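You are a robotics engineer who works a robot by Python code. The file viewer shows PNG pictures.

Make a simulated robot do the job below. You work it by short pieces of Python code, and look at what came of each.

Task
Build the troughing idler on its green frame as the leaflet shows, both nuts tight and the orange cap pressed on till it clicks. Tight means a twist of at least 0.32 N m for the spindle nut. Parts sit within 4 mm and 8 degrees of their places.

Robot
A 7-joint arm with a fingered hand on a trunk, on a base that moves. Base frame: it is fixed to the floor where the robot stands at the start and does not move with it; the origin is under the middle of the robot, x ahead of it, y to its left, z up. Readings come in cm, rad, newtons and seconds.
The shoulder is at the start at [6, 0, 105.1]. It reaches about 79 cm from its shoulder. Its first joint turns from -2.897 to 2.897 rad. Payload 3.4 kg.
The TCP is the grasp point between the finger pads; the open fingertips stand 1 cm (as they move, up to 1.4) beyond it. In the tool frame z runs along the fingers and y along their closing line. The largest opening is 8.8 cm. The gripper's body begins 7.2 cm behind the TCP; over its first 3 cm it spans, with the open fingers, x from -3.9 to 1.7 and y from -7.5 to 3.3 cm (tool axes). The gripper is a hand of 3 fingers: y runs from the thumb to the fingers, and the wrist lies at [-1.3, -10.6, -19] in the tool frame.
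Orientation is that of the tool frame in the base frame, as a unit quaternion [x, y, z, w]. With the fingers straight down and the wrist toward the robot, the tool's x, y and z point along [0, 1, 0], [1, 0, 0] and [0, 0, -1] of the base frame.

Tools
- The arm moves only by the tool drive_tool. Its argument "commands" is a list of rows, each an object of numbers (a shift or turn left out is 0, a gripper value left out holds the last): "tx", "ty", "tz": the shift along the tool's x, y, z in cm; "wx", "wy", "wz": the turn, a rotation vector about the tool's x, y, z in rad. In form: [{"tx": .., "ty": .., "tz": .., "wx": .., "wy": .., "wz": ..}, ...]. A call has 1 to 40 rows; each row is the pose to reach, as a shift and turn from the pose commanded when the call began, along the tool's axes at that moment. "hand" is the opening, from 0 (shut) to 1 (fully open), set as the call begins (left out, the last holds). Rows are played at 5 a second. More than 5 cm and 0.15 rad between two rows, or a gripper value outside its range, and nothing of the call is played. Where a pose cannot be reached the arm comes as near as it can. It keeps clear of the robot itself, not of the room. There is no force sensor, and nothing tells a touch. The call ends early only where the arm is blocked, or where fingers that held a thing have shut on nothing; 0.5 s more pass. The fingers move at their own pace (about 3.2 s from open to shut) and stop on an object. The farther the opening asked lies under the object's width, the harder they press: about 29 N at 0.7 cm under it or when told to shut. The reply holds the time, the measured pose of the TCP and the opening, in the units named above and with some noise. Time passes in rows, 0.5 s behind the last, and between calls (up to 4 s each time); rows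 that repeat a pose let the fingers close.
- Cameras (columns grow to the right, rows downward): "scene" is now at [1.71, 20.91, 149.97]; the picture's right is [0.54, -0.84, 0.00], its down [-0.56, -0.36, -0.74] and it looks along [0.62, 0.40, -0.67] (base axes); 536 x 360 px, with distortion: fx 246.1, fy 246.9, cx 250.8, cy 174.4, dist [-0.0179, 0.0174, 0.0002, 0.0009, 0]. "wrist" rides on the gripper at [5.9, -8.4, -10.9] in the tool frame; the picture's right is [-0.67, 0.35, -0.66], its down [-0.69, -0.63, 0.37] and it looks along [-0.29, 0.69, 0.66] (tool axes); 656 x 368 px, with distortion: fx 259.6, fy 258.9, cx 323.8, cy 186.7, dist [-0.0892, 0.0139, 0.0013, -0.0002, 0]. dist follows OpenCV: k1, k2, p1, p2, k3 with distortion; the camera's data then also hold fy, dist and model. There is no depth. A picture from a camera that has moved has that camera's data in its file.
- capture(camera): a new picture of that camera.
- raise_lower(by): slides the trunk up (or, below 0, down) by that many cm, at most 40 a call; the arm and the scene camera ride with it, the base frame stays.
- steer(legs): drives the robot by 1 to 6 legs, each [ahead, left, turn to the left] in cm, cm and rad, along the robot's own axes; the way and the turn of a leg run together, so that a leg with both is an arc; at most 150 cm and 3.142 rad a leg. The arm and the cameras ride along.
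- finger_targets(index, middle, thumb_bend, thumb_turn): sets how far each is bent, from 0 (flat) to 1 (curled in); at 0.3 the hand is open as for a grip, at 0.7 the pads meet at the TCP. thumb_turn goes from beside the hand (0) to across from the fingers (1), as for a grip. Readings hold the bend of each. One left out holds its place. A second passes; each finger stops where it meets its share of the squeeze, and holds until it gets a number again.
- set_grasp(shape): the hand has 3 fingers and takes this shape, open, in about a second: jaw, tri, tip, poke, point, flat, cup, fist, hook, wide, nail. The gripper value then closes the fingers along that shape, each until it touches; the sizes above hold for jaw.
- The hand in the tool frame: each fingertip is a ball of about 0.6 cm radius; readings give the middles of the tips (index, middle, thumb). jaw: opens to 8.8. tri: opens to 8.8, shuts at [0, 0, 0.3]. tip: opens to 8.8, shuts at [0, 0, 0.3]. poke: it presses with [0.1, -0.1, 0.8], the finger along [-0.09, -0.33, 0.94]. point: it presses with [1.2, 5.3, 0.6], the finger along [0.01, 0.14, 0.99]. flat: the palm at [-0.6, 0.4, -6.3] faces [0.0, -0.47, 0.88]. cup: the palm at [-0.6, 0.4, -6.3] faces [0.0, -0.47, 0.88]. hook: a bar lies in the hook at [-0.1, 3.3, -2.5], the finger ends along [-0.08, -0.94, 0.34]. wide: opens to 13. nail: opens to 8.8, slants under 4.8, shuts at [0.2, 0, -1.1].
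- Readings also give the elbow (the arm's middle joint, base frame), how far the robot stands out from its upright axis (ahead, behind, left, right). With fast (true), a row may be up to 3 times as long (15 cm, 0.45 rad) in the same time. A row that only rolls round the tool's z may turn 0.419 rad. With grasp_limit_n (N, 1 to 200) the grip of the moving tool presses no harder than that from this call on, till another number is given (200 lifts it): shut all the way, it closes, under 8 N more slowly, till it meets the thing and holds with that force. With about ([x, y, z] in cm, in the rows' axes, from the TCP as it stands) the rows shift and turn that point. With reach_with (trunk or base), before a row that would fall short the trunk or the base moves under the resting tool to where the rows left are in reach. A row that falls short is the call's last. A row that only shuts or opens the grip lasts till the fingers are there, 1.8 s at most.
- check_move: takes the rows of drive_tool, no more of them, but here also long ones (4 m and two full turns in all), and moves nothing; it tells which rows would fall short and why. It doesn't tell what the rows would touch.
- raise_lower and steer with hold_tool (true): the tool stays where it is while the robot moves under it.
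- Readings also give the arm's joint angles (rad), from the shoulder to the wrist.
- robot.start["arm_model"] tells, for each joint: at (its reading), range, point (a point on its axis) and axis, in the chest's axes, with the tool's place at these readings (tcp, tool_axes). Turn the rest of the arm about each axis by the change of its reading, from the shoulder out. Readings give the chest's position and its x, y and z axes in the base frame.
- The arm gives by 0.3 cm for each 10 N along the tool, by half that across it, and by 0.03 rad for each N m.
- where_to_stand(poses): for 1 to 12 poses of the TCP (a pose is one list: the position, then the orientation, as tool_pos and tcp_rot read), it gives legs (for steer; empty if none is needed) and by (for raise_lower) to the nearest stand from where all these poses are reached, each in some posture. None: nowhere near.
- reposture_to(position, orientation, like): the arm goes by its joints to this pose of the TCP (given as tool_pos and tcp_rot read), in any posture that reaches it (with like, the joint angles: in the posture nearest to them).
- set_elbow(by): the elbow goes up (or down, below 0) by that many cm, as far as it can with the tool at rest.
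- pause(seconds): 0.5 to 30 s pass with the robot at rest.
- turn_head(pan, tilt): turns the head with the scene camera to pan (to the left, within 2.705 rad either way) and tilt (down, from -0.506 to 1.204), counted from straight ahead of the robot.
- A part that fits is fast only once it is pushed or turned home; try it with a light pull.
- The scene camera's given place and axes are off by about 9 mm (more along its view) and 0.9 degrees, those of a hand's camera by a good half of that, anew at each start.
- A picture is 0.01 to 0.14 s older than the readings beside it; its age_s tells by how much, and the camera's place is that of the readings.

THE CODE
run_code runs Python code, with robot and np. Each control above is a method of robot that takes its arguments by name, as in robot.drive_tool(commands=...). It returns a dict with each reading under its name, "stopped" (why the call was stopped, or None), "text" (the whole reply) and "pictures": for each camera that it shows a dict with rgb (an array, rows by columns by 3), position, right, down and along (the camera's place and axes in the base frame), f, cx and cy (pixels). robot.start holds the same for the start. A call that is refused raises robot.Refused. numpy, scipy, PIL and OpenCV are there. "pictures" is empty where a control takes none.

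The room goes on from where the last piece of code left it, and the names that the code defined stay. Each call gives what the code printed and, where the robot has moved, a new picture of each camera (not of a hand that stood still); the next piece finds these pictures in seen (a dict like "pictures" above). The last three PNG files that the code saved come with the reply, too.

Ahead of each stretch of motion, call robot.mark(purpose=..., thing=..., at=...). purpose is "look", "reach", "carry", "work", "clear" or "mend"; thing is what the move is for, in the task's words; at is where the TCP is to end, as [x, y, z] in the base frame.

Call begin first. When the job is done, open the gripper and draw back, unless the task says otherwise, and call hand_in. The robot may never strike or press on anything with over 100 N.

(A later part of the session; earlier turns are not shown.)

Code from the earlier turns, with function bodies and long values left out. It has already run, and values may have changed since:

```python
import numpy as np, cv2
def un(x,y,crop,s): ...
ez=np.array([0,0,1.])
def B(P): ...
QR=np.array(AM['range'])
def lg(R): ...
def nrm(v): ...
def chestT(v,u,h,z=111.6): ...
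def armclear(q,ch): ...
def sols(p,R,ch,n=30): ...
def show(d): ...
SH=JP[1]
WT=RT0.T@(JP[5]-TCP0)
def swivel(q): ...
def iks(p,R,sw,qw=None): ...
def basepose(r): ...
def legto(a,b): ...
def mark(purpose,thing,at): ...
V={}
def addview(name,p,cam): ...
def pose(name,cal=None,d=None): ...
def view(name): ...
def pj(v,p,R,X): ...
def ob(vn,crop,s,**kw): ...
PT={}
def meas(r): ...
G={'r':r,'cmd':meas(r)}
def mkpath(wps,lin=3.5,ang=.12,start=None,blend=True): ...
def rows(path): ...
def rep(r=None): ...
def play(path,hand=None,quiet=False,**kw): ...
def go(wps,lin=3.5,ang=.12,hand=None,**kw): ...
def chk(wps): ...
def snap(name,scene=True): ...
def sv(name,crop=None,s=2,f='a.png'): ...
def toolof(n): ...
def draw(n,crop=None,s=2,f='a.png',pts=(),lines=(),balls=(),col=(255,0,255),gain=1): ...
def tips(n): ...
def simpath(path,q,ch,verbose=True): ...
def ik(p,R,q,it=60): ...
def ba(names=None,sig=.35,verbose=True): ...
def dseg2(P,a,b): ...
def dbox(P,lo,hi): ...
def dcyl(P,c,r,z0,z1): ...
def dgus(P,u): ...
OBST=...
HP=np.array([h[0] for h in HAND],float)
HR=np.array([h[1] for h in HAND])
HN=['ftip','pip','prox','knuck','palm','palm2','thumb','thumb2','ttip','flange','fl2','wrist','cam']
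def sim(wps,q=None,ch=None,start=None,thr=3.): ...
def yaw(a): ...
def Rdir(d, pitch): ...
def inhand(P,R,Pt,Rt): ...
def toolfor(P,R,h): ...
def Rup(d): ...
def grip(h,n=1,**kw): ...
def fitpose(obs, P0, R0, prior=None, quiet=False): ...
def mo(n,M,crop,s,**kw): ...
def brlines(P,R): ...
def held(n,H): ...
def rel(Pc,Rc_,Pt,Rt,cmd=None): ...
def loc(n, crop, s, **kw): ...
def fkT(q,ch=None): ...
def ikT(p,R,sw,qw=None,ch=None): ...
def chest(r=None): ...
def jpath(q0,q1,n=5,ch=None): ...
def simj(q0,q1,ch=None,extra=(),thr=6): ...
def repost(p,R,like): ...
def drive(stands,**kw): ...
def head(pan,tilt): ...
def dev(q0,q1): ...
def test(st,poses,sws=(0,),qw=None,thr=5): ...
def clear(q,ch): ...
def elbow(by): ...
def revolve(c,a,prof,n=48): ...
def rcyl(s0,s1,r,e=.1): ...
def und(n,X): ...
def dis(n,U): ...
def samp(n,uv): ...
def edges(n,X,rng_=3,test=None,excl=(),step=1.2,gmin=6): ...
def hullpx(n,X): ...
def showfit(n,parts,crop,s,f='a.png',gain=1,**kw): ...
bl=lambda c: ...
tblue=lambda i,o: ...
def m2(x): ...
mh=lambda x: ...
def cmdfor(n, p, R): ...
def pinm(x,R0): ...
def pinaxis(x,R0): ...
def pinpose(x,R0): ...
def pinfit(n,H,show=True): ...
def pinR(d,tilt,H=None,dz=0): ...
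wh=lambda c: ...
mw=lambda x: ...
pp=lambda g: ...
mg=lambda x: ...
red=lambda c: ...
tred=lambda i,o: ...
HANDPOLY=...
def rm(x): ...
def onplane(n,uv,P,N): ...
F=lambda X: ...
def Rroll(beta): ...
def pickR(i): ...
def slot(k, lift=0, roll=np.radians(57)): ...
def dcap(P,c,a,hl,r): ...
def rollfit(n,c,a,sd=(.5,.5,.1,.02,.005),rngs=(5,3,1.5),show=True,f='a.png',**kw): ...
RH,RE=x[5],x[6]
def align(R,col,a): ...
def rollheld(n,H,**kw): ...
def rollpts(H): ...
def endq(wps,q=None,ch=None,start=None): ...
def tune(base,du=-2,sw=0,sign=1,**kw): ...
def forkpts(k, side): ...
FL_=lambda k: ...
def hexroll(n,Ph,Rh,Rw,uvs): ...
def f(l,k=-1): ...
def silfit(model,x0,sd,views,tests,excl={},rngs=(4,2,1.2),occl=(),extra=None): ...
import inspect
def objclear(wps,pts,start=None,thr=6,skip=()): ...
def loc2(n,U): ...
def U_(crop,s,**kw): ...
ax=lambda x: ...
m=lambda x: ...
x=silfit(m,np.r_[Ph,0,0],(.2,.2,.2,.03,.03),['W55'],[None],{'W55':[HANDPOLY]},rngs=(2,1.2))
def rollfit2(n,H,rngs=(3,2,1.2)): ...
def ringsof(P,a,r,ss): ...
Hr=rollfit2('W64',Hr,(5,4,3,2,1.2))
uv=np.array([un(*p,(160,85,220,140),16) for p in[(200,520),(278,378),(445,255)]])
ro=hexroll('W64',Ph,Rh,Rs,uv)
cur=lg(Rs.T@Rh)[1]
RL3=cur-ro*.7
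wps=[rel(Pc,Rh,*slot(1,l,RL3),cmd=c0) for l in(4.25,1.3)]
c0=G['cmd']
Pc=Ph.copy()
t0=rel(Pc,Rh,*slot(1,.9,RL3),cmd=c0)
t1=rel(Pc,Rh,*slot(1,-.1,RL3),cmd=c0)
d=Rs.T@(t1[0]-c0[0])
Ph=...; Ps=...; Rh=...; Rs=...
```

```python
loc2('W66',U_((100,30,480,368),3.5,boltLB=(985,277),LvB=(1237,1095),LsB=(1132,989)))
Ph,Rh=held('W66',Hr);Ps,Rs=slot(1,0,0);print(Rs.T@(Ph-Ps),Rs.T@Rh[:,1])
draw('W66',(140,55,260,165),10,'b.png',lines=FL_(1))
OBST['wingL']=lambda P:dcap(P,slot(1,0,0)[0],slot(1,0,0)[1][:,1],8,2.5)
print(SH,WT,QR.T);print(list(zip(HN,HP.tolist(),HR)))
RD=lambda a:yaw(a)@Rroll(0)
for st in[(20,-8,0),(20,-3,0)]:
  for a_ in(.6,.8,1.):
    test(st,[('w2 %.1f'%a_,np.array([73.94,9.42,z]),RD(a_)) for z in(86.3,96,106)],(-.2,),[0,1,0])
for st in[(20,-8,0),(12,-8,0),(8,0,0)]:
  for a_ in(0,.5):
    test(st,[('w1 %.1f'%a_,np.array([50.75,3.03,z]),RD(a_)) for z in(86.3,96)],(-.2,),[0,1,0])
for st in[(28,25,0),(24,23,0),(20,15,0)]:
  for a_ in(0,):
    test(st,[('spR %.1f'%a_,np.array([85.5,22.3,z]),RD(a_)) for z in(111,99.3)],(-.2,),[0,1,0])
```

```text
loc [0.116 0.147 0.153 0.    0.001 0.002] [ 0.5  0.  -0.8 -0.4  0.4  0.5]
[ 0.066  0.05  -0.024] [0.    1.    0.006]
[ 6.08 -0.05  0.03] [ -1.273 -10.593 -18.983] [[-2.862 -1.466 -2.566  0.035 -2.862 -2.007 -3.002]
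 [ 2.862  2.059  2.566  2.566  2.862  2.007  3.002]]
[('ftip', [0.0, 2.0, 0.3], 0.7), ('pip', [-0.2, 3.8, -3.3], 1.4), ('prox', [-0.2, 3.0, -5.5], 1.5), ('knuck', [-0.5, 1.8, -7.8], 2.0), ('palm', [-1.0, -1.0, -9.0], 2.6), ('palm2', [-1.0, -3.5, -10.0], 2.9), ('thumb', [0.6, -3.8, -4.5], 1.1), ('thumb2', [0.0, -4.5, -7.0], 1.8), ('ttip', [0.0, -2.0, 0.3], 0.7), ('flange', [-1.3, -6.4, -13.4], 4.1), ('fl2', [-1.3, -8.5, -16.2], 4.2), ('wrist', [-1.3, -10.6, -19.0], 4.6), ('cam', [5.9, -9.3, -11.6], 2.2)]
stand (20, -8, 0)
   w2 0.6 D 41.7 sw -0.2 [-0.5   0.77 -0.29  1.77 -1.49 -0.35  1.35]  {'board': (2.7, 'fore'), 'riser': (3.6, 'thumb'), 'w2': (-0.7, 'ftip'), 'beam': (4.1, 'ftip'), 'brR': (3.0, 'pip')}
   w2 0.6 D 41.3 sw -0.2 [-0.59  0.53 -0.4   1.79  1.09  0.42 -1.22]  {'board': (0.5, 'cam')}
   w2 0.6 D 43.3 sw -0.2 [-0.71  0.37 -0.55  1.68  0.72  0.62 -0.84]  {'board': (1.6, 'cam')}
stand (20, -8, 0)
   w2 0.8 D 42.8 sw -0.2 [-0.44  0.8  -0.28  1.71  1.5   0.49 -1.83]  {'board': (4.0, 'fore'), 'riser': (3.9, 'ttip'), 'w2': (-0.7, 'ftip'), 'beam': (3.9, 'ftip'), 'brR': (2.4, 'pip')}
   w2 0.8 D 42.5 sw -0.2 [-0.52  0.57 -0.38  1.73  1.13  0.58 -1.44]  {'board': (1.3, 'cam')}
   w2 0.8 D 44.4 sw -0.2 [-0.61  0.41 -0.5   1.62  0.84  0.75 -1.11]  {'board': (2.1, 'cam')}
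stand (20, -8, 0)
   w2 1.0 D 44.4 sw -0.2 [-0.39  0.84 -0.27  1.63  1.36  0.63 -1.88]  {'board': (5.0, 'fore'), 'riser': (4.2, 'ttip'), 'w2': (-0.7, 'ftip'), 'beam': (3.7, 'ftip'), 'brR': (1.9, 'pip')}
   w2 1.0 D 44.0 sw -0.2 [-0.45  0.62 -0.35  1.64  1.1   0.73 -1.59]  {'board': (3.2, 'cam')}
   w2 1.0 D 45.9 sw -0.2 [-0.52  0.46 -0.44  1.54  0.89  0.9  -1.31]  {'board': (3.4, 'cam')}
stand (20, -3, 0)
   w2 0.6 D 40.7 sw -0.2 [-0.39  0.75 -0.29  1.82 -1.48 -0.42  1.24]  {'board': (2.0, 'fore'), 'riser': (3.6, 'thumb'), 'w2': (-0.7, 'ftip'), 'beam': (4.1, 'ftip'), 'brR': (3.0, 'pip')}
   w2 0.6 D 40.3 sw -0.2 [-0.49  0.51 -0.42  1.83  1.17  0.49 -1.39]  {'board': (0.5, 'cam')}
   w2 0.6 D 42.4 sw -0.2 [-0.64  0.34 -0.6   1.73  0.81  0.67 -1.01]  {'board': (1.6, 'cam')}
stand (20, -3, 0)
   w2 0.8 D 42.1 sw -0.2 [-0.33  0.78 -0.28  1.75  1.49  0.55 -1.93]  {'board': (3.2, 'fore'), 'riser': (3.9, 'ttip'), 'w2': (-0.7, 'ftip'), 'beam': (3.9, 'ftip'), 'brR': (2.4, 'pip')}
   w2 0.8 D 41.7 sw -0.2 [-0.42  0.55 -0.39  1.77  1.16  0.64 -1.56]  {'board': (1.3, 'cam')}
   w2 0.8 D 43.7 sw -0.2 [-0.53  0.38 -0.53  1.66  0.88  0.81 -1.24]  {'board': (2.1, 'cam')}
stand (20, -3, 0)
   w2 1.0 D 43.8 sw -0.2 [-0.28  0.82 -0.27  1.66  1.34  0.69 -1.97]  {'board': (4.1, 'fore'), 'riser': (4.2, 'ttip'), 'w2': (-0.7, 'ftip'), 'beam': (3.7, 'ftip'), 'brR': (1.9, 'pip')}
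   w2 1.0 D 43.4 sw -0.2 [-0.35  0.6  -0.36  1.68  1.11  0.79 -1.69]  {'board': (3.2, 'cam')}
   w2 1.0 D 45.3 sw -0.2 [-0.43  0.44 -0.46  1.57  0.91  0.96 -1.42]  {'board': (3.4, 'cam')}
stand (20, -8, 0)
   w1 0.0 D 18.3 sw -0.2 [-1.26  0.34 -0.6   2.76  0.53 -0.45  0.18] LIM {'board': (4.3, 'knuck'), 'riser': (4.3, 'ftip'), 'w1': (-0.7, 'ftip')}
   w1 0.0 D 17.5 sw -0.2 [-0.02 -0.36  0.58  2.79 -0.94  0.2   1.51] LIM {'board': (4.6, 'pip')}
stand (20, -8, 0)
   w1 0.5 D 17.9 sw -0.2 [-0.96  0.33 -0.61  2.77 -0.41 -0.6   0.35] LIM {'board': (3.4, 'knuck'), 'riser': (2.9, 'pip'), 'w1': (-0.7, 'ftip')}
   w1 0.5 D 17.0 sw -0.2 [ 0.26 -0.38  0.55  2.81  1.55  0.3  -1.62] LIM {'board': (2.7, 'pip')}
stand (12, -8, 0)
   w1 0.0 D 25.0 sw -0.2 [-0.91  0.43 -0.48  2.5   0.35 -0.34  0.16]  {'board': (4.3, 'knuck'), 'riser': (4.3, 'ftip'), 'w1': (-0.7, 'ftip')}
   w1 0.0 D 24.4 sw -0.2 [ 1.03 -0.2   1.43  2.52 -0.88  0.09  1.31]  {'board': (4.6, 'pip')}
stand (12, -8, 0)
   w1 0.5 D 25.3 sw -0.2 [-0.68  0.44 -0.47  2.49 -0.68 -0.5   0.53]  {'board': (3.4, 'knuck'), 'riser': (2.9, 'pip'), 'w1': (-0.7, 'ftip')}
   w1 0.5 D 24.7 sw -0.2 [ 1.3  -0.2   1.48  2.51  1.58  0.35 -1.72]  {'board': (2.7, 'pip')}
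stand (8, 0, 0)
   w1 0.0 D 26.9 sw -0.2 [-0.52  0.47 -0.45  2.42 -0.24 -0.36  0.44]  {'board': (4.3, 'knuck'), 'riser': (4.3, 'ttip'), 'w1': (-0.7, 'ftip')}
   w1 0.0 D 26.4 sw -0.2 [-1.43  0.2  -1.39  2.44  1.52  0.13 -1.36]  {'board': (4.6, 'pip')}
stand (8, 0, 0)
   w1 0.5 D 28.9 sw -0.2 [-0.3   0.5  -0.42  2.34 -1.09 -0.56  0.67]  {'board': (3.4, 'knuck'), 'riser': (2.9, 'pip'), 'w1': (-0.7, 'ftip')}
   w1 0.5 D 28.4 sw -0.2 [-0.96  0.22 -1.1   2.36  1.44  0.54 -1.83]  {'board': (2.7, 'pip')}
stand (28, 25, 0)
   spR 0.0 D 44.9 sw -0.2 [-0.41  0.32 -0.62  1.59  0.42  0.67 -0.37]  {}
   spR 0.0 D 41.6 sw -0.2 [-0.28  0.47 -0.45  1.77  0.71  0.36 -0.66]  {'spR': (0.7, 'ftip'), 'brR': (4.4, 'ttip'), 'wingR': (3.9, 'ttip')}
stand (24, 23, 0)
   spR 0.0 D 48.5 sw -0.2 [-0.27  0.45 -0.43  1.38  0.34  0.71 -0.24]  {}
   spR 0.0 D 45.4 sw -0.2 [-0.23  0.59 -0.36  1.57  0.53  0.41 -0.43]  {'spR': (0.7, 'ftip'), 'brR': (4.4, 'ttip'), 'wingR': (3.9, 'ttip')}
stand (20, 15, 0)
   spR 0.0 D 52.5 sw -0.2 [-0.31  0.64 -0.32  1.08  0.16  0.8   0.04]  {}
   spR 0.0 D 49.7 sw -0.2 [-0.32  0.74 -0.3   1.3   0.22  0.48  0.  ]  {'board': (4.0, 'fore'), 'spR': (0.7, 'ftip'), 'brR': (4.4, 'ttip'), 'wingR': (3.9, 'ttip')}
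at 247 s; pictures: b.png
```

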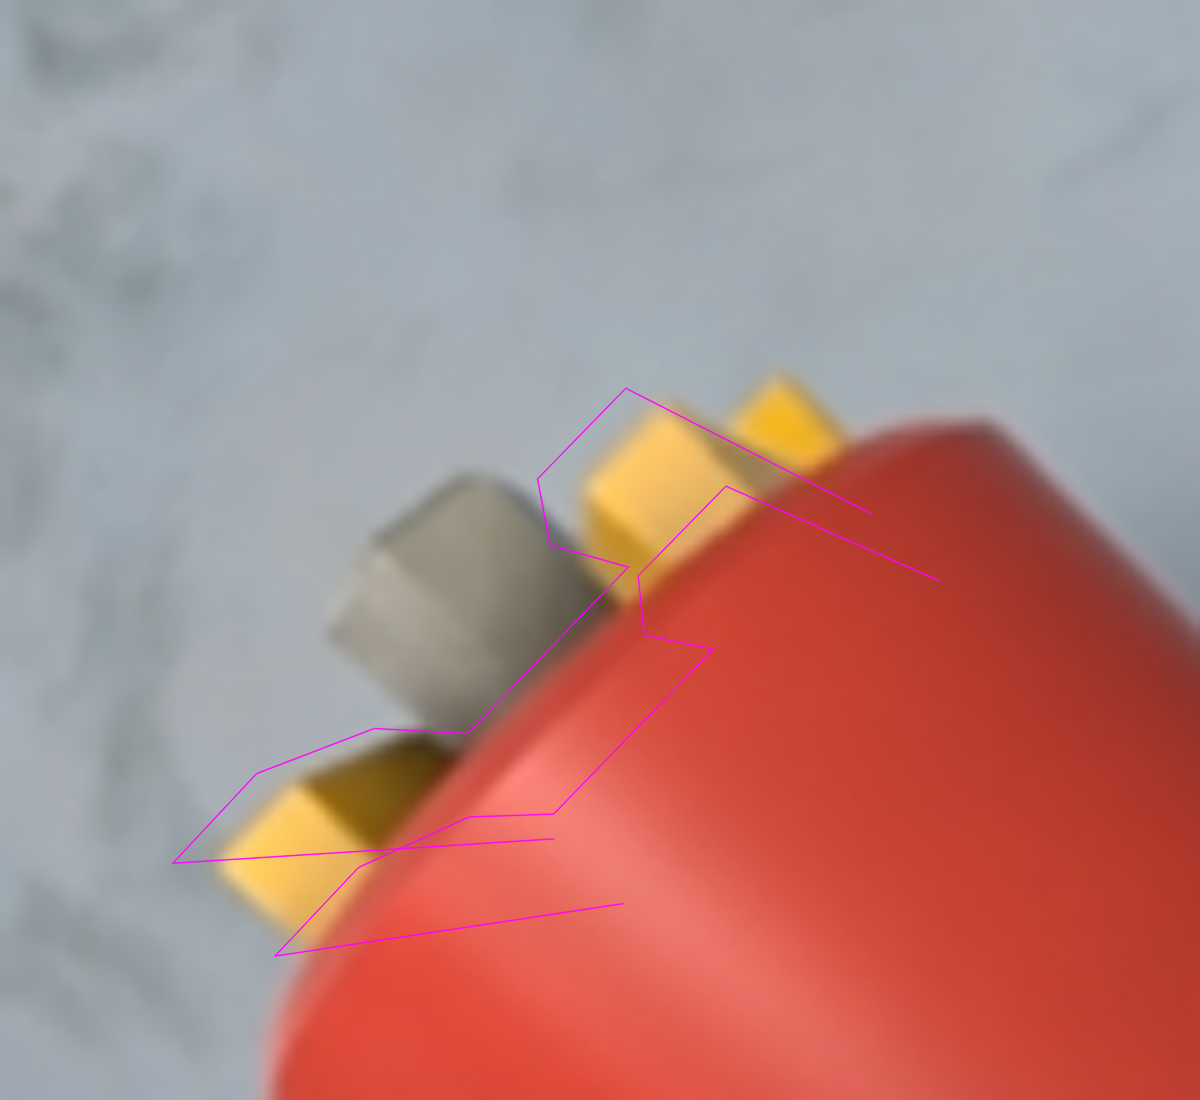

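```python
c0=G['cmd'];ret=(c0[0]-5*c0[1][:,2]+[-.6,0,1.2],c0[1]);bp=basepose(G['r'])
TW=lambda b:(np.array([b[0]+53,b[1]+3,112.5]),RD(0))
pt=TW(bp)
qe=sim([ret,pt],thr=5)
for st in[(24,45,0),(20,25,0),(20,10,0)]:
    ch=chestT(*st);print(st,{k:(round(float(d),1),m) for k,(d,m) in clear(qe,ch).items() if d<8})
ch=chestT(20,-8,0);W2=np.array([73.94,9.42,86.4])
w=[(np.array([76,2,100.]),RD(.6)),(W2+[0,0,5],RD(.9)),(W2,RD(.9)),(W2+[0,0,2],RD(.9)),(np.array([76.5,4,100.]),RD(.7)),TW((20,-8))]
qe2=sim(w,q=qe,ch=ch,start=fkT(qe,ch),thr=5)
```

```text
0 [80.6 65.9 97.6] [ 0.01  0.99 -0.26  0.96  0.64  1.53 -0.37] sw -0.22 dq 0.08  {'spL': (2.4, 'pip'), 'wingL': (-0.7, 'ftip')}
1 [ 81.2  65.7 112.5] [-0.51  0.1  -0.49  1.78  0.04  0.63  0.02] sw -0.05 dq 0.09  {'spL': (4.1, 'pip'), 'wingL': (2.8, 'ftip')}
(24, 45, 0) {}
(20, 25, 0) {'board': (5.9, 'thumb')}
(20, 10, 0) {'board': (5.9, 'thumb')}
0 [ 76.   2. 100.] [-0.16  0.45 -0.11  1.72  0.77  0.52 -1.11] sw -0.05 dq 0.11  {}
1 [73.9  9.4 91.4] [-0.1   0.67  0.12  1.69  0.91  0.43 -1.5 ] sw 0.08 dq 0.05  {'board': (3.9, 'cam'), 'w2': (2.3, 'ftip'), 'brR': (2.9, 'pip')}
2 [73.9  9.4 86.4] [-0.02  0.81  0.22  1.67  0.98  0.33 -1.65] sw 0.16 dq 0.04  {'board': (4.3, 'cam'), 'w2': (-0.7, 'ftip'), 'brR': (2.1, 'pip'), 'riser': (4.0, 'ttip'), 'beam': (3.8, 'ftip')}
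3 [73.9  9.4 88.4] [-0.05  0.75  0.18  1.68  0.96  0.37 -1.59] sw 0.12 dq 0.03  {'riser': (4.0, 'ttip'), 'w2': (-0.7, 'ftip'), 'beam': (4.6, 'ftip'), 'brR': (2.1, 'pip')}
4 [ 76.5   4.  100. ] [-0.17  0.5  -0.09  1.65  0.76  0.57 -1.16] sw -0.04 dq 0.05  {'riser': (4.5, 'ttip'), 'w2': (0.0, 'ftip'), 'brR': (2.5, 'pip'), 'board': (4.5, 'cam')}
5 [ 73.   -5.  112.5] [-0.54  0.1  -0.52  1.78  0.04  0.63  0.01] sw -0.06 dq 0.11  {'board': (4.5, 'cam')}
at 247 s; pictures: none, as the robot has not moved
```

```python
mark('clear','third red roller',ret[0])
grip(.75)
ok=go([ret,pt],lin=2.2,ang=.09)
snap('67')
mark('reach','first white roller',W2)
ok=ok and drive([(19.8,25,0),(19.8,-8,0)])
head(-.05,.95)
snap('68')
draw('W67',None,2.2,'a.png');draw('S67',(150,60,400,230),5,'b.png')
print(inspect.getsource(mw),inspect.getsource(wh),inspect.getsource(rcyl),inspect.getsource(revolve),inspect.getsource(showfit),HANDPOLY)
x=silfit(mw,[73.94,9.42,88.1,2.25],(.5,.5,.05,.02),['W68'],[wh],{'W68':[HANDPOLY]});showfit('W68',mw(x),None,2.2,'c.png')
```

```text
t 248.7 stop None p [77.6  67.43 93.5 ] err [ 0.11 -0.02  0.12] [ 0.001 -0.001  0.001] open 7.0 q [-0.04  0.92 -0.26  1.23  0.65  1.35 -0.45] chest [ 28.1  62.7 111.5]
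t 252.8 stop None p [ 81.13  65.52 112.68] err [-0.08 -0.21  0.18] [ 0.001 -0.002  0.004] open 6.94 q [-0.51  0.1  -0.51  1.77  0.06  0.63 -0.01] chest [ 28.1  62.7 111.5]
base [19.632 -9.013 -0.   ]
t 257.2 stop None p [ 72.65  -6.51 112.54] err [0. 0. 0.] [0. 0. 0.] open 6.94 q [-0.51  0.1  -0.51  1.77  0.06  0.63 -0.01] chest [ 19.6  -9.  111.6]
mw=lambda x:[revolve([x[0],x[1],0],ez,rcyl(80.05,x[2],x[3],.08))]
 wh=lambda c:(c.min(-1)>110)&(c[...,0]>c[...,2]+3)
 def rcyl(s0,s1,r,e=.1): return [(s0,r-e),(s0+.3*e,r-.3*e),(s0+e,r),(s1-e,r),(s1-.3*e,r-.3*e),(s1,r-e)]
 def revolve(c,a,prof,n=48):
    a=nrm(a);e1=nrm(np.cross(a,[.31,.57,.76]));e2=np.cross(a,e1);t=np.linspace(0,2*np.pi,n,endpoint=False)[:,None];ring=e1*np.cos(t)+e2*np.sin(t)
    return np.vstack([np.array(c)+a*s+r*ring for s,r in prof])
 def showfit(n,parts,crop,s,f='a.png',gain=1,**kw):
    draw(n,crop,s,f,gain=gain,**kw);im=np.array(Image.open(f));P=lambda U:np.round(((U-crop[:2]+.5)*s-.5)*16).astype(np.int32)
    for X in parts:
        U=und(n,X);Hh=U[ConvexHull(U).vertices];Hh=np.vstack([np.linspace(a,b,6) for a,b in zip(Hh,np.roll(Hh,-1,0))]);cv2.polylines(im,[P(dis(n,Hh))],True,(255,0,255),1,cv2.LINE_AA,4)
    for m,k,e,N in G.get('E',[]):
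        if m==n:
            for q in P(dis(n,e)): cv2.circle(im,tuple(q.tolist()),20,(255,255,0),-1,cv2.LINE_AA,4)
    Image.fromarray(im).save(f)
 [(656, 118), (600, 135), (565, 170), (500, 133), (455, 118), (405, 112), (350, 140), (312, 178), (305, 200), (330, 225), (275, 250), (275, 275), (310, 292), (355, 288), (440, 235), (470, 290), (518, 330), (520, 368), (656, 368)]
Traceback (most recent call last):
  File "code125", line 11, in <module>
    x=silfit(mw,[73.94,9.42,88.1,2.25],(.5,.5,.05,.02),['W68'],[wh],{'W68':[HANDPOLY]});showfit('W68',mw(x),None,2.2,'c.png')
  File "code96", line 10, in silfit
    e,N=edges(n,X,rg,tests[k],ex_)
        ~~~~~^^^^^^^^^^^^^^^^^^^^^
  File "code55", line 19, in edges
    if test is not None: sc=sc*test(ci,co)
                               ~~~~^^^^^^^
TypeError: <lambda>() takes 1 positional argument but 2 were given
at 258 s; pictures: scene, wrist, a.png, b.png
```

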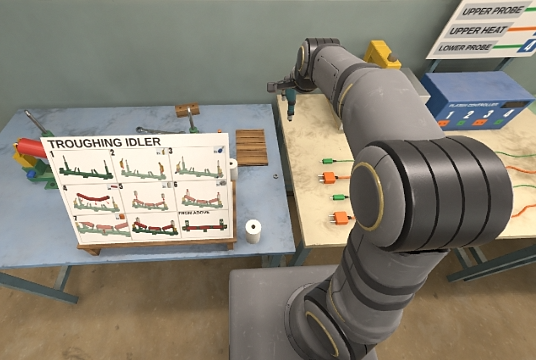

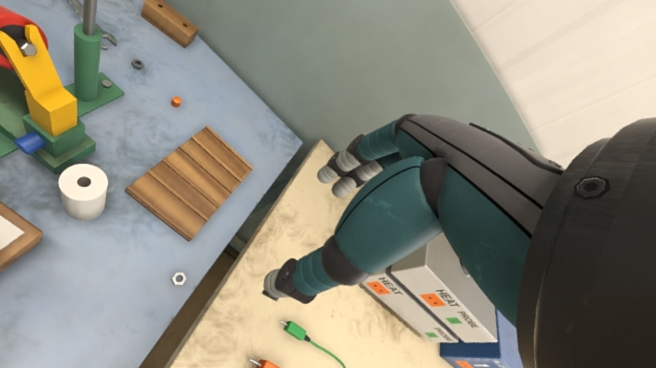

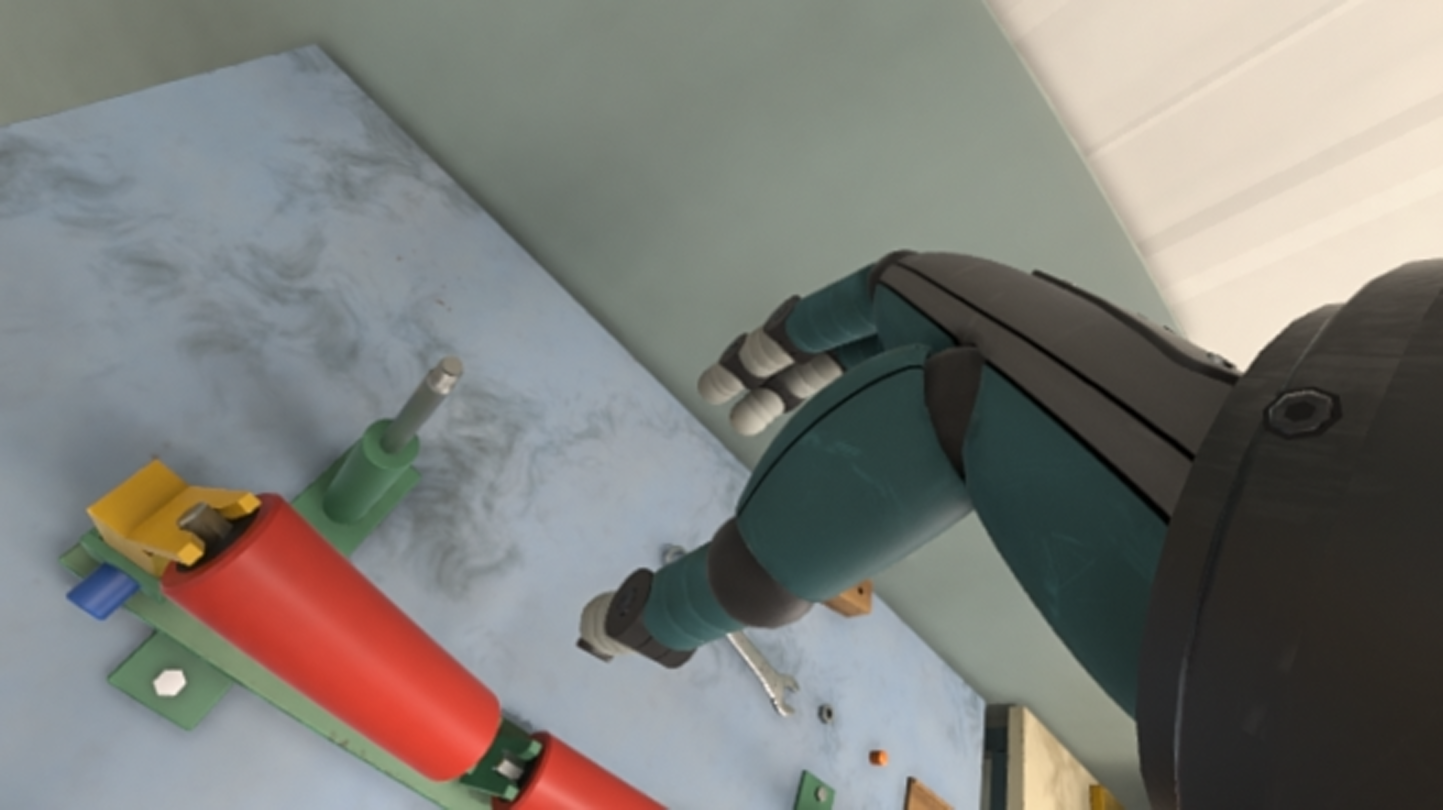

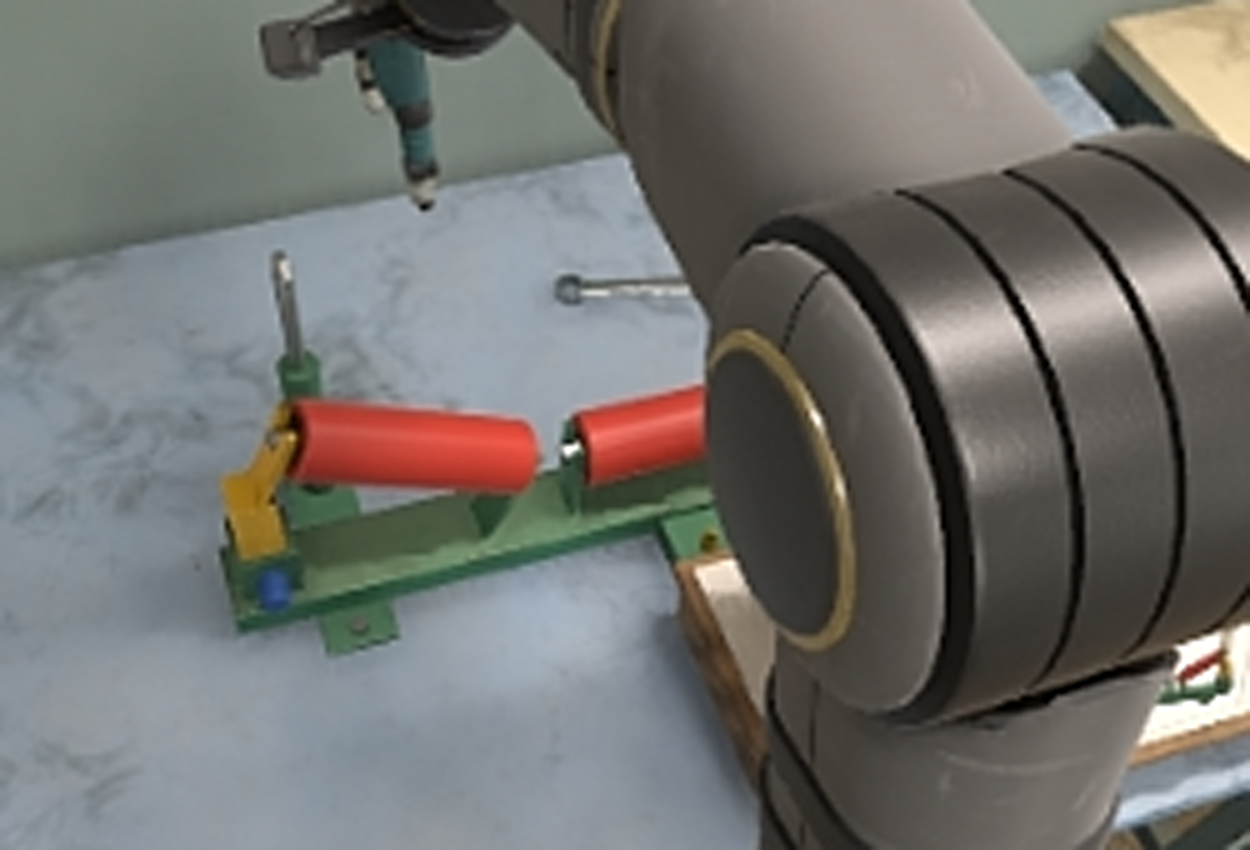

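```python
c,a=rollfit('W67',slot(1,0,0)[0],slot(1,0,0)[1][:,1],(.3,.3,.3,.05,.05),show=False);Ps,Rs=slot(1,0,0);print('left wing',Rs.T@(c-Ps),Rs.T@a)
x=silfit(mw,[73.94,9.42,88.1,2.25],(.5,.5,.05,.02),['W68'],[None],{'W68':[HANDPOLY]})
if np.hypot(x[0]-73.94,x[1]-9.42)<.5:
    w=[(np.array([76,2,100.]),RD(.6)),(W2+[0,0,5],RD(.9))];sim(w,thr=5)
    go(w,lin=2.4,ang=.09,hand=.72);snap('69')
    x=silfit(mw,[73.94,9.42,88.1,2.25],(.5,.5,.05,.02),['W69'],[None],{'W69':[HANDPOLY]});showfit('W69',mw(x),(0,0,656,368),2.2,'c.png',pts=list(PT.values()))
```

```text
x [77.183 66.906 92.303 -0.007 -0.025] 
 sd [0.017 0.022 0.121 0.003 0.015] n [('W67', 0, 302)] med 0.24
left wing [ 0.181 -0.291 -0.446] [ 0.007  1.    -0.025]
x [74.065  9.37  88.161  2.253] 
 sd [0.01  0.011 0.038 0.006] n [('W68', 0, 160)] med 0.11
0 [ 76.   2. 100.] [-0.19  0.47 -0.12  1.7   0.75  0.52 -1.08] sw -0.05 dq 0.11  {}
1 [73.9  9.4 91.4] [-0.12  0.69  0.12  1.66  0.88  0.43 -1.46] sw 0.07 dq 0.05  {'board': (3.9, 'cam'), 'w2': (2.3, 'ftip'), 'brR': (2.9, 'pip')}
t 261.5 stop None p [73.89  9.57 91.2 ] err [-0.05  0.15 -0.2 ] [-0.004  0.002 -0.004] open 6.37 q [-0.1   0.7   0.15  1.66  0.84  0.42 -1.42] chest [ 19.7  -9.  111.6]
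x [73.982  9.266 88.12   2.245] 
 sd [0.011 0.005 0.022 0.006] n [('W69', 0, 188)] med 0.11
at 261 s; pictures: scene, wrist, c.png
```

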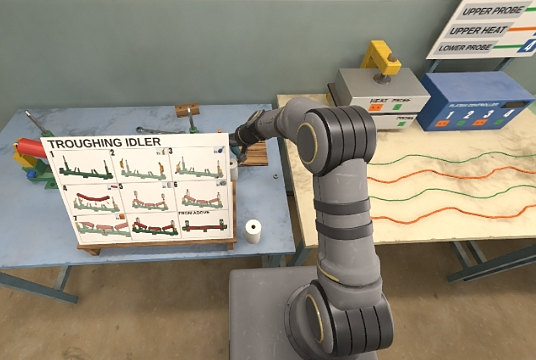

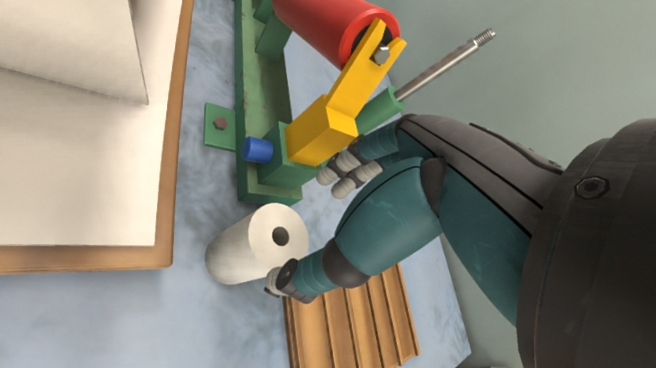

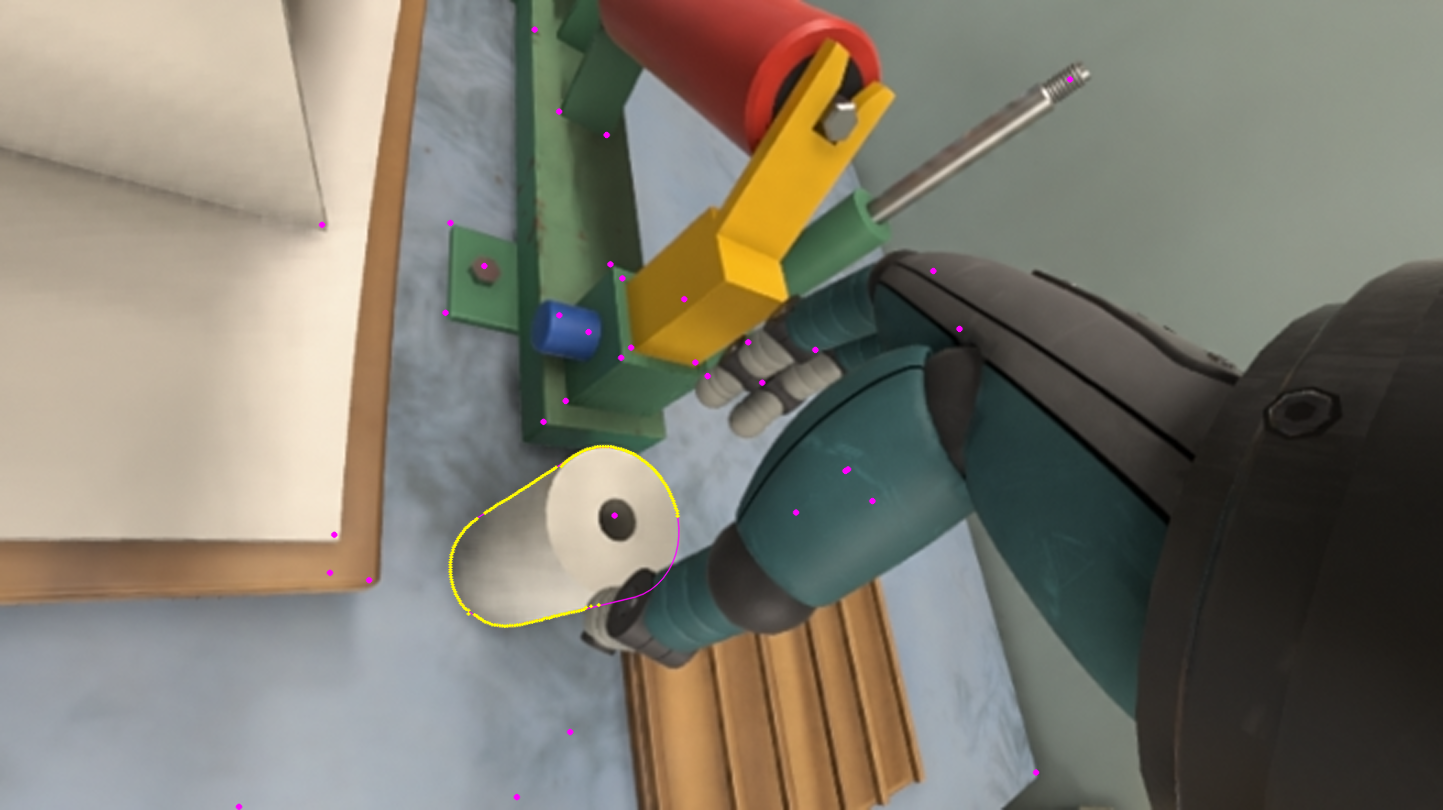

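```python
def pickW(x,R): return np.array([x[0],x[1],86.3])+.2*R[:,0]+.15*R[:,1],R
tg=cmdfor('W69',*pickW(x,RD(.9)));print(tg[0],G['cmd'][0])
ok=go([(tg[0]+[0,0,3.3],tg[1]),tg],lin=1.3)
snap('70',False)
x=silfit(mw,x,(.3,.3,.05,.02),['W70'],[None],{'W70':[HANDPOLY]});p,R=toolof('W70');d=R.T@(np.r_[x[:2],88.1]-p);print(d)
if np.abs(d[:2]+[.2,.15]).max()<.25:
    ok=play([tg]*4,hand=0,grasp_limit_n=14);snap('71')
    print(G['r']['fingertips']);draw('W71',(180,130,420,330),6,'a.png')
draw('W69',(380,10,520,130),9,'b.png')
```

```text
[73.749  9.56  86.505] [73.94  9.42 91.4 ]
t 262.9 stop None p [74.01  9.58 86.37] err [ 0.26  0.02 -0.13] [-0.004  0.004 -0.005] open 6.37 q [-0.05  0.82  0.22  1.64  0.93  0.33 -1.57] chest [ 19.7  -9.  111.6]
x [73.874  9.379 88.127  2.233] 
 sd [0.012 0.004 0.049 0.007] n [('W70', 0, 141)] med 0.11
[-0.028 -0.167 -1.768]
t 265.3 stop None p [74.    9.57 86.36] err [ 0.25  0.01 -0.14] [-0.004  0.004 -0.005] open 3.53 q [-0.05  0.82  0.21  1.64  0.93  0.33 -1.57] chest [ 19.6  -9.  111.4]
[[0.49, 2.23, 0.29], [-1.04, 2.27, 0.37], [0.02, -2.7, 0.26]]
at 265 s; pictures: scene, wrist, a.png, b.png
```

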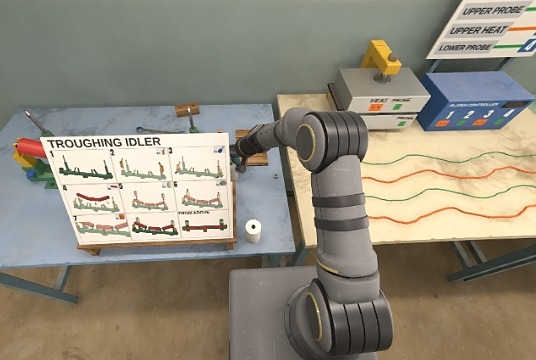

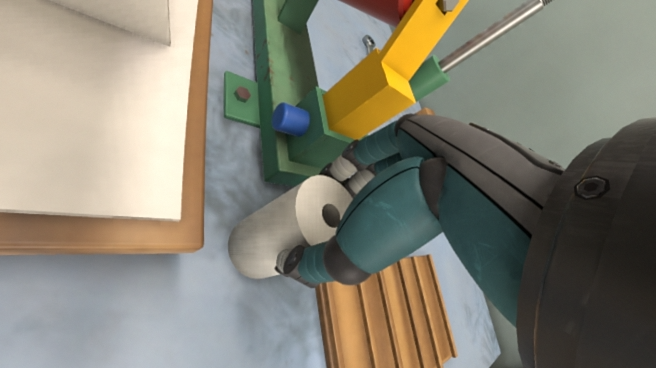

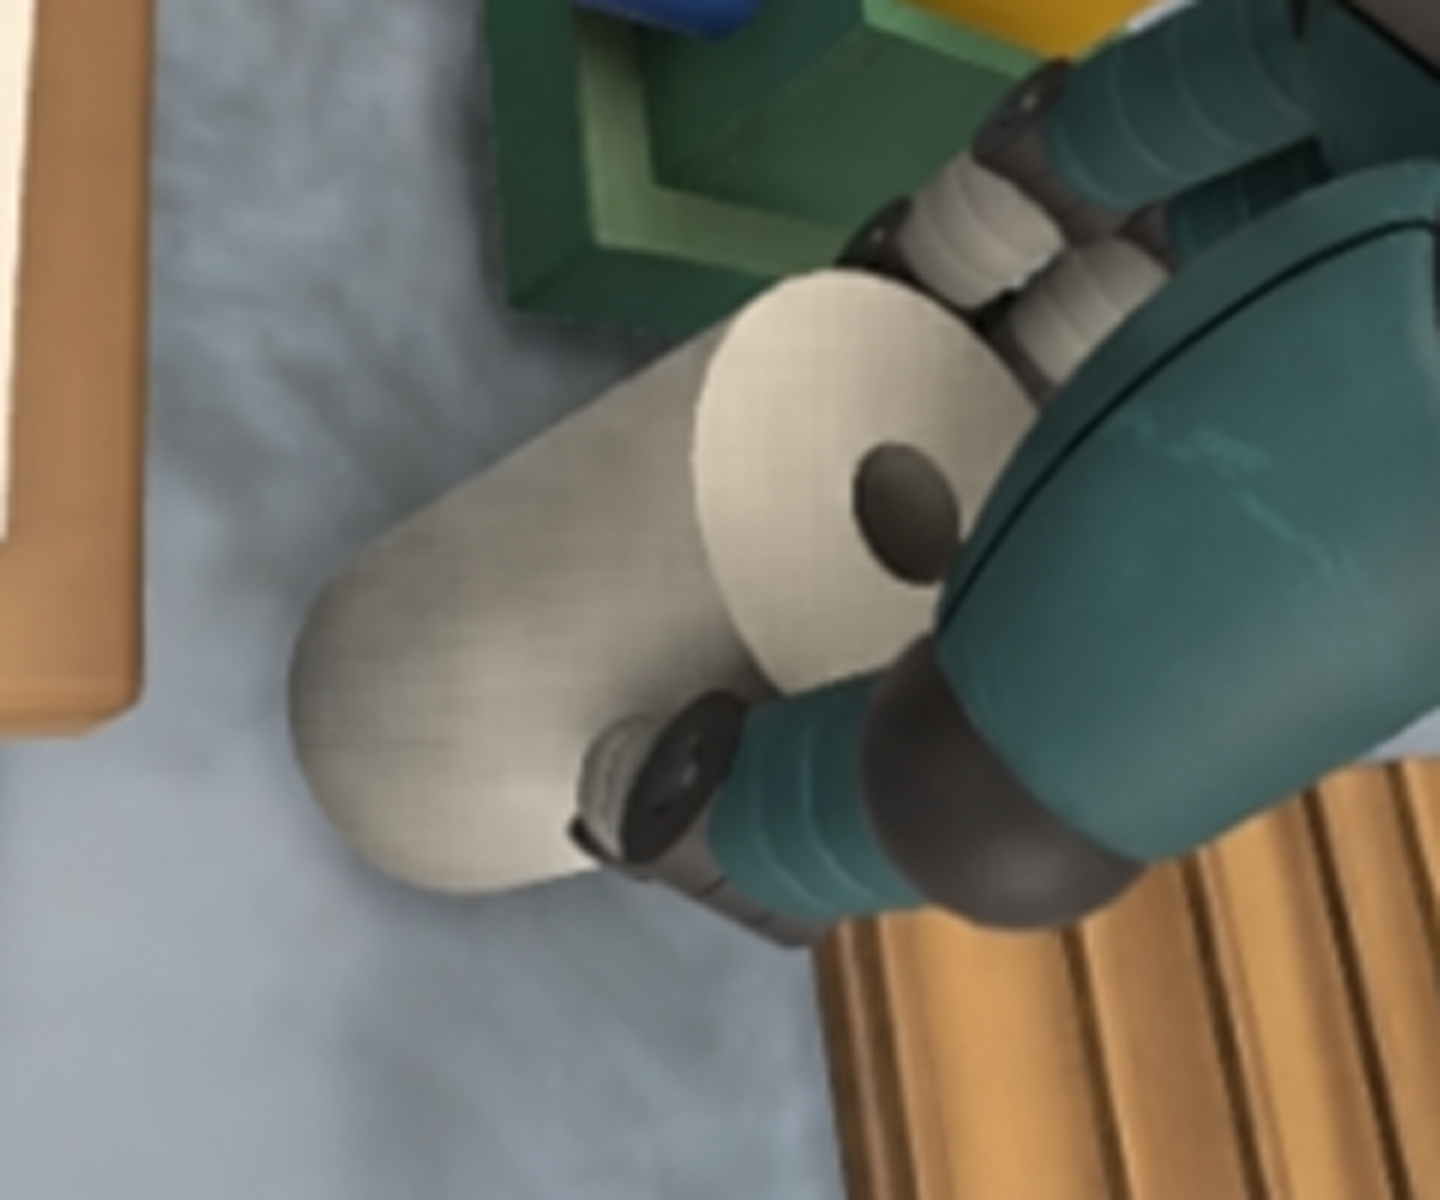

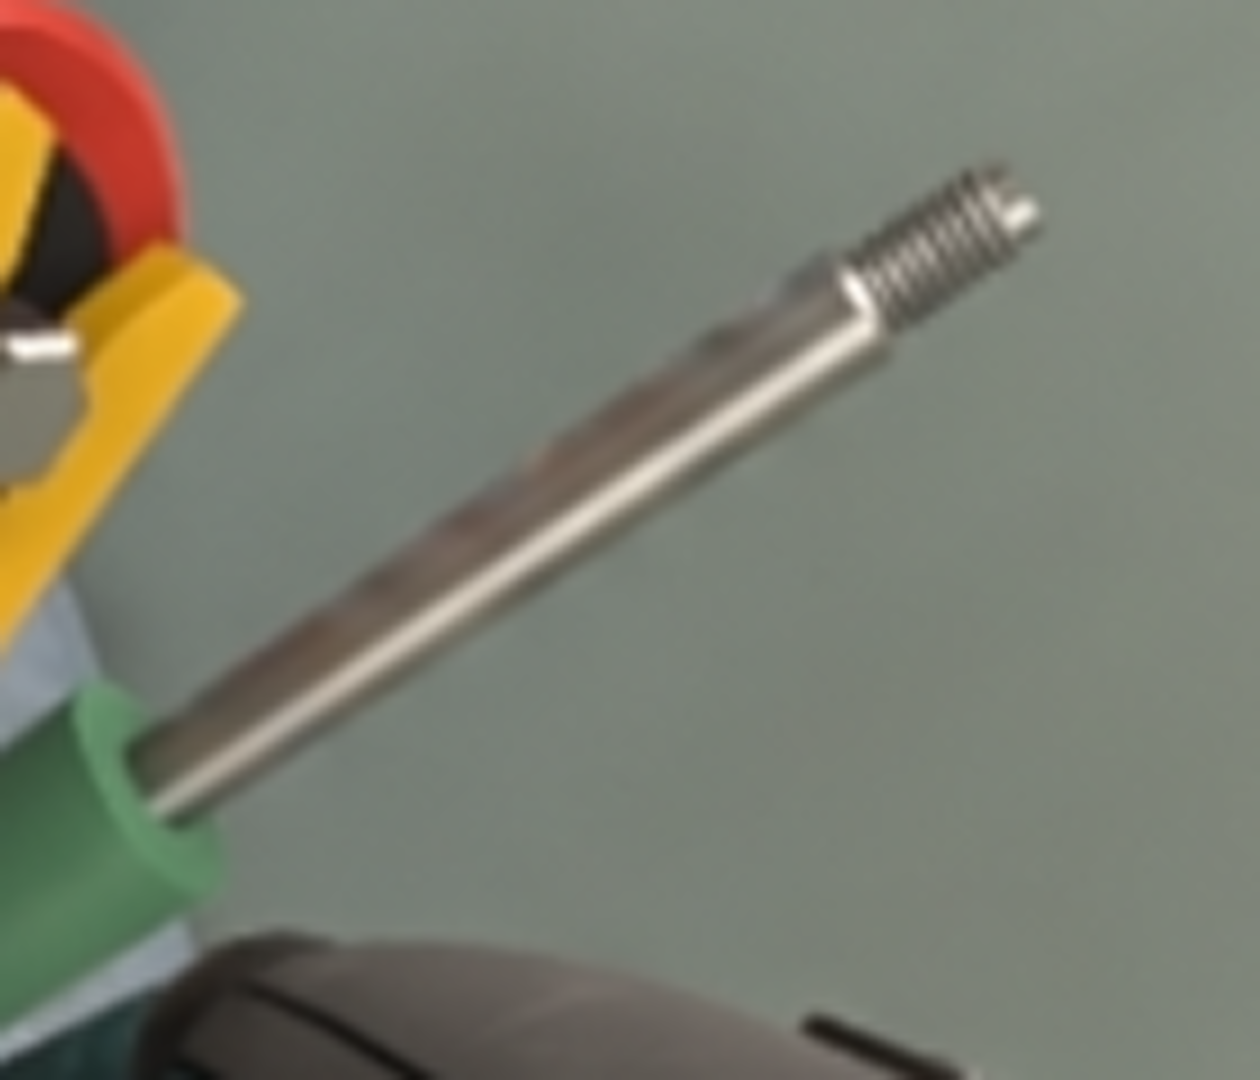

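```python
def msp(x):  # v,u,post top,post r,shoulder z,shaft r,tip z
    c=[x[0],x[1],0]
    return [revolve(c,ez,rcyl(80.6,x[2],x[3],.05)),revolve(c,ez,[(x[2],x[5]),(x[4],x[5])]),revolve(c,ez,[(x[4],.5),(x[6]-.1,.5),(x[6],.42)])]
grn=lambda c:(c[...,1]>c[...,2]+8)&(c[...,1]>c[...,0]+18)
tg_=lambda ci,co:grn(ci)&~grn(co)
for nm_,x0,vs in(('R',[85.5,22.3],['W68','W69','W70']),('L',[85.2,72.1],['W64','W65','W66','W67'])):
    xs=silfit(msp,x0+[93,1.4,101,.6,102.4],(.5,.5,.5,.2,.02,.1,.02),vs,[tg_,None,False],{n:[HANDPOLY] for n in vs},rngs=(4,3,2,1.2))
    G['sp'+nm_]=xs
    if nm_=='R': showfit('W69',msp(xs),(340,10,520,150),7,'a.png')
    else: showfit('W67',msp(xs),(130,150,230,250),10,'b.png')
def mwh(x):
    a=nrm([x[3],x[4],1]);return [revolve(x[:3],a,rcyl(-8.05,0,2.25,.06)),revolve(x[:3],a,[(0,x[5])]),revolve(x[:3],a,[(0,2.22)])]
xw=silfit(mwh,[x[0],x[1],88.1,0,0,.65],(.3,.3,.1,.03,.03,.2),['W71'],[None,None,None],{'W71':[[(656,118),(405,112),(345,140),(345,180),(353,195),(336,235),(312,246),(300,244),(275,255),(275,275),(310,292),(656,368)]]},rngs=(4,3,2,1.2))
showfit('W71',mwh(xw),(180,130,420,330),5,'c.png')
```

```text
x [ 86.168  22.747  92.813   1.31  101.03    0.372 102.4  ] 
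 sd [0.023 0.019 0.014 0.008 0.013 0.004 0.02 ] n [('W68', 0, 71), ('W68', 1, 42), ('W69', 0, 15), ('W69', 1, 186), ('W70', 0, 25), ('W70', 1, 149)] med 0.17
x [ 85.705  72.41   92.394   1.429 100.987   0.608 102.4  ] 
 sd [0.006 0.007 0.02  0.004 0.019 0.001 0.02 ] n [('W64', 0, 74), ('W64', 1, 164), ('W65', 0, 88), ('W65', 1, 145), ('W66', 0, 100), ('W66', 1, 142), ('W67', 0, 40), ('W67', 1, 76)] med 0.19
x [73.78   9.352 88.078 -0.007 -0.002  0.629] 
 sd [0.011 0.008 0.013 0.001 0.001 0.005] n [('W71', 0, 188), ('W71', 1, 53), ('W71', 2, 106)] med 0.09
at 265 s; pictures: a.png, b.png, c.png
```

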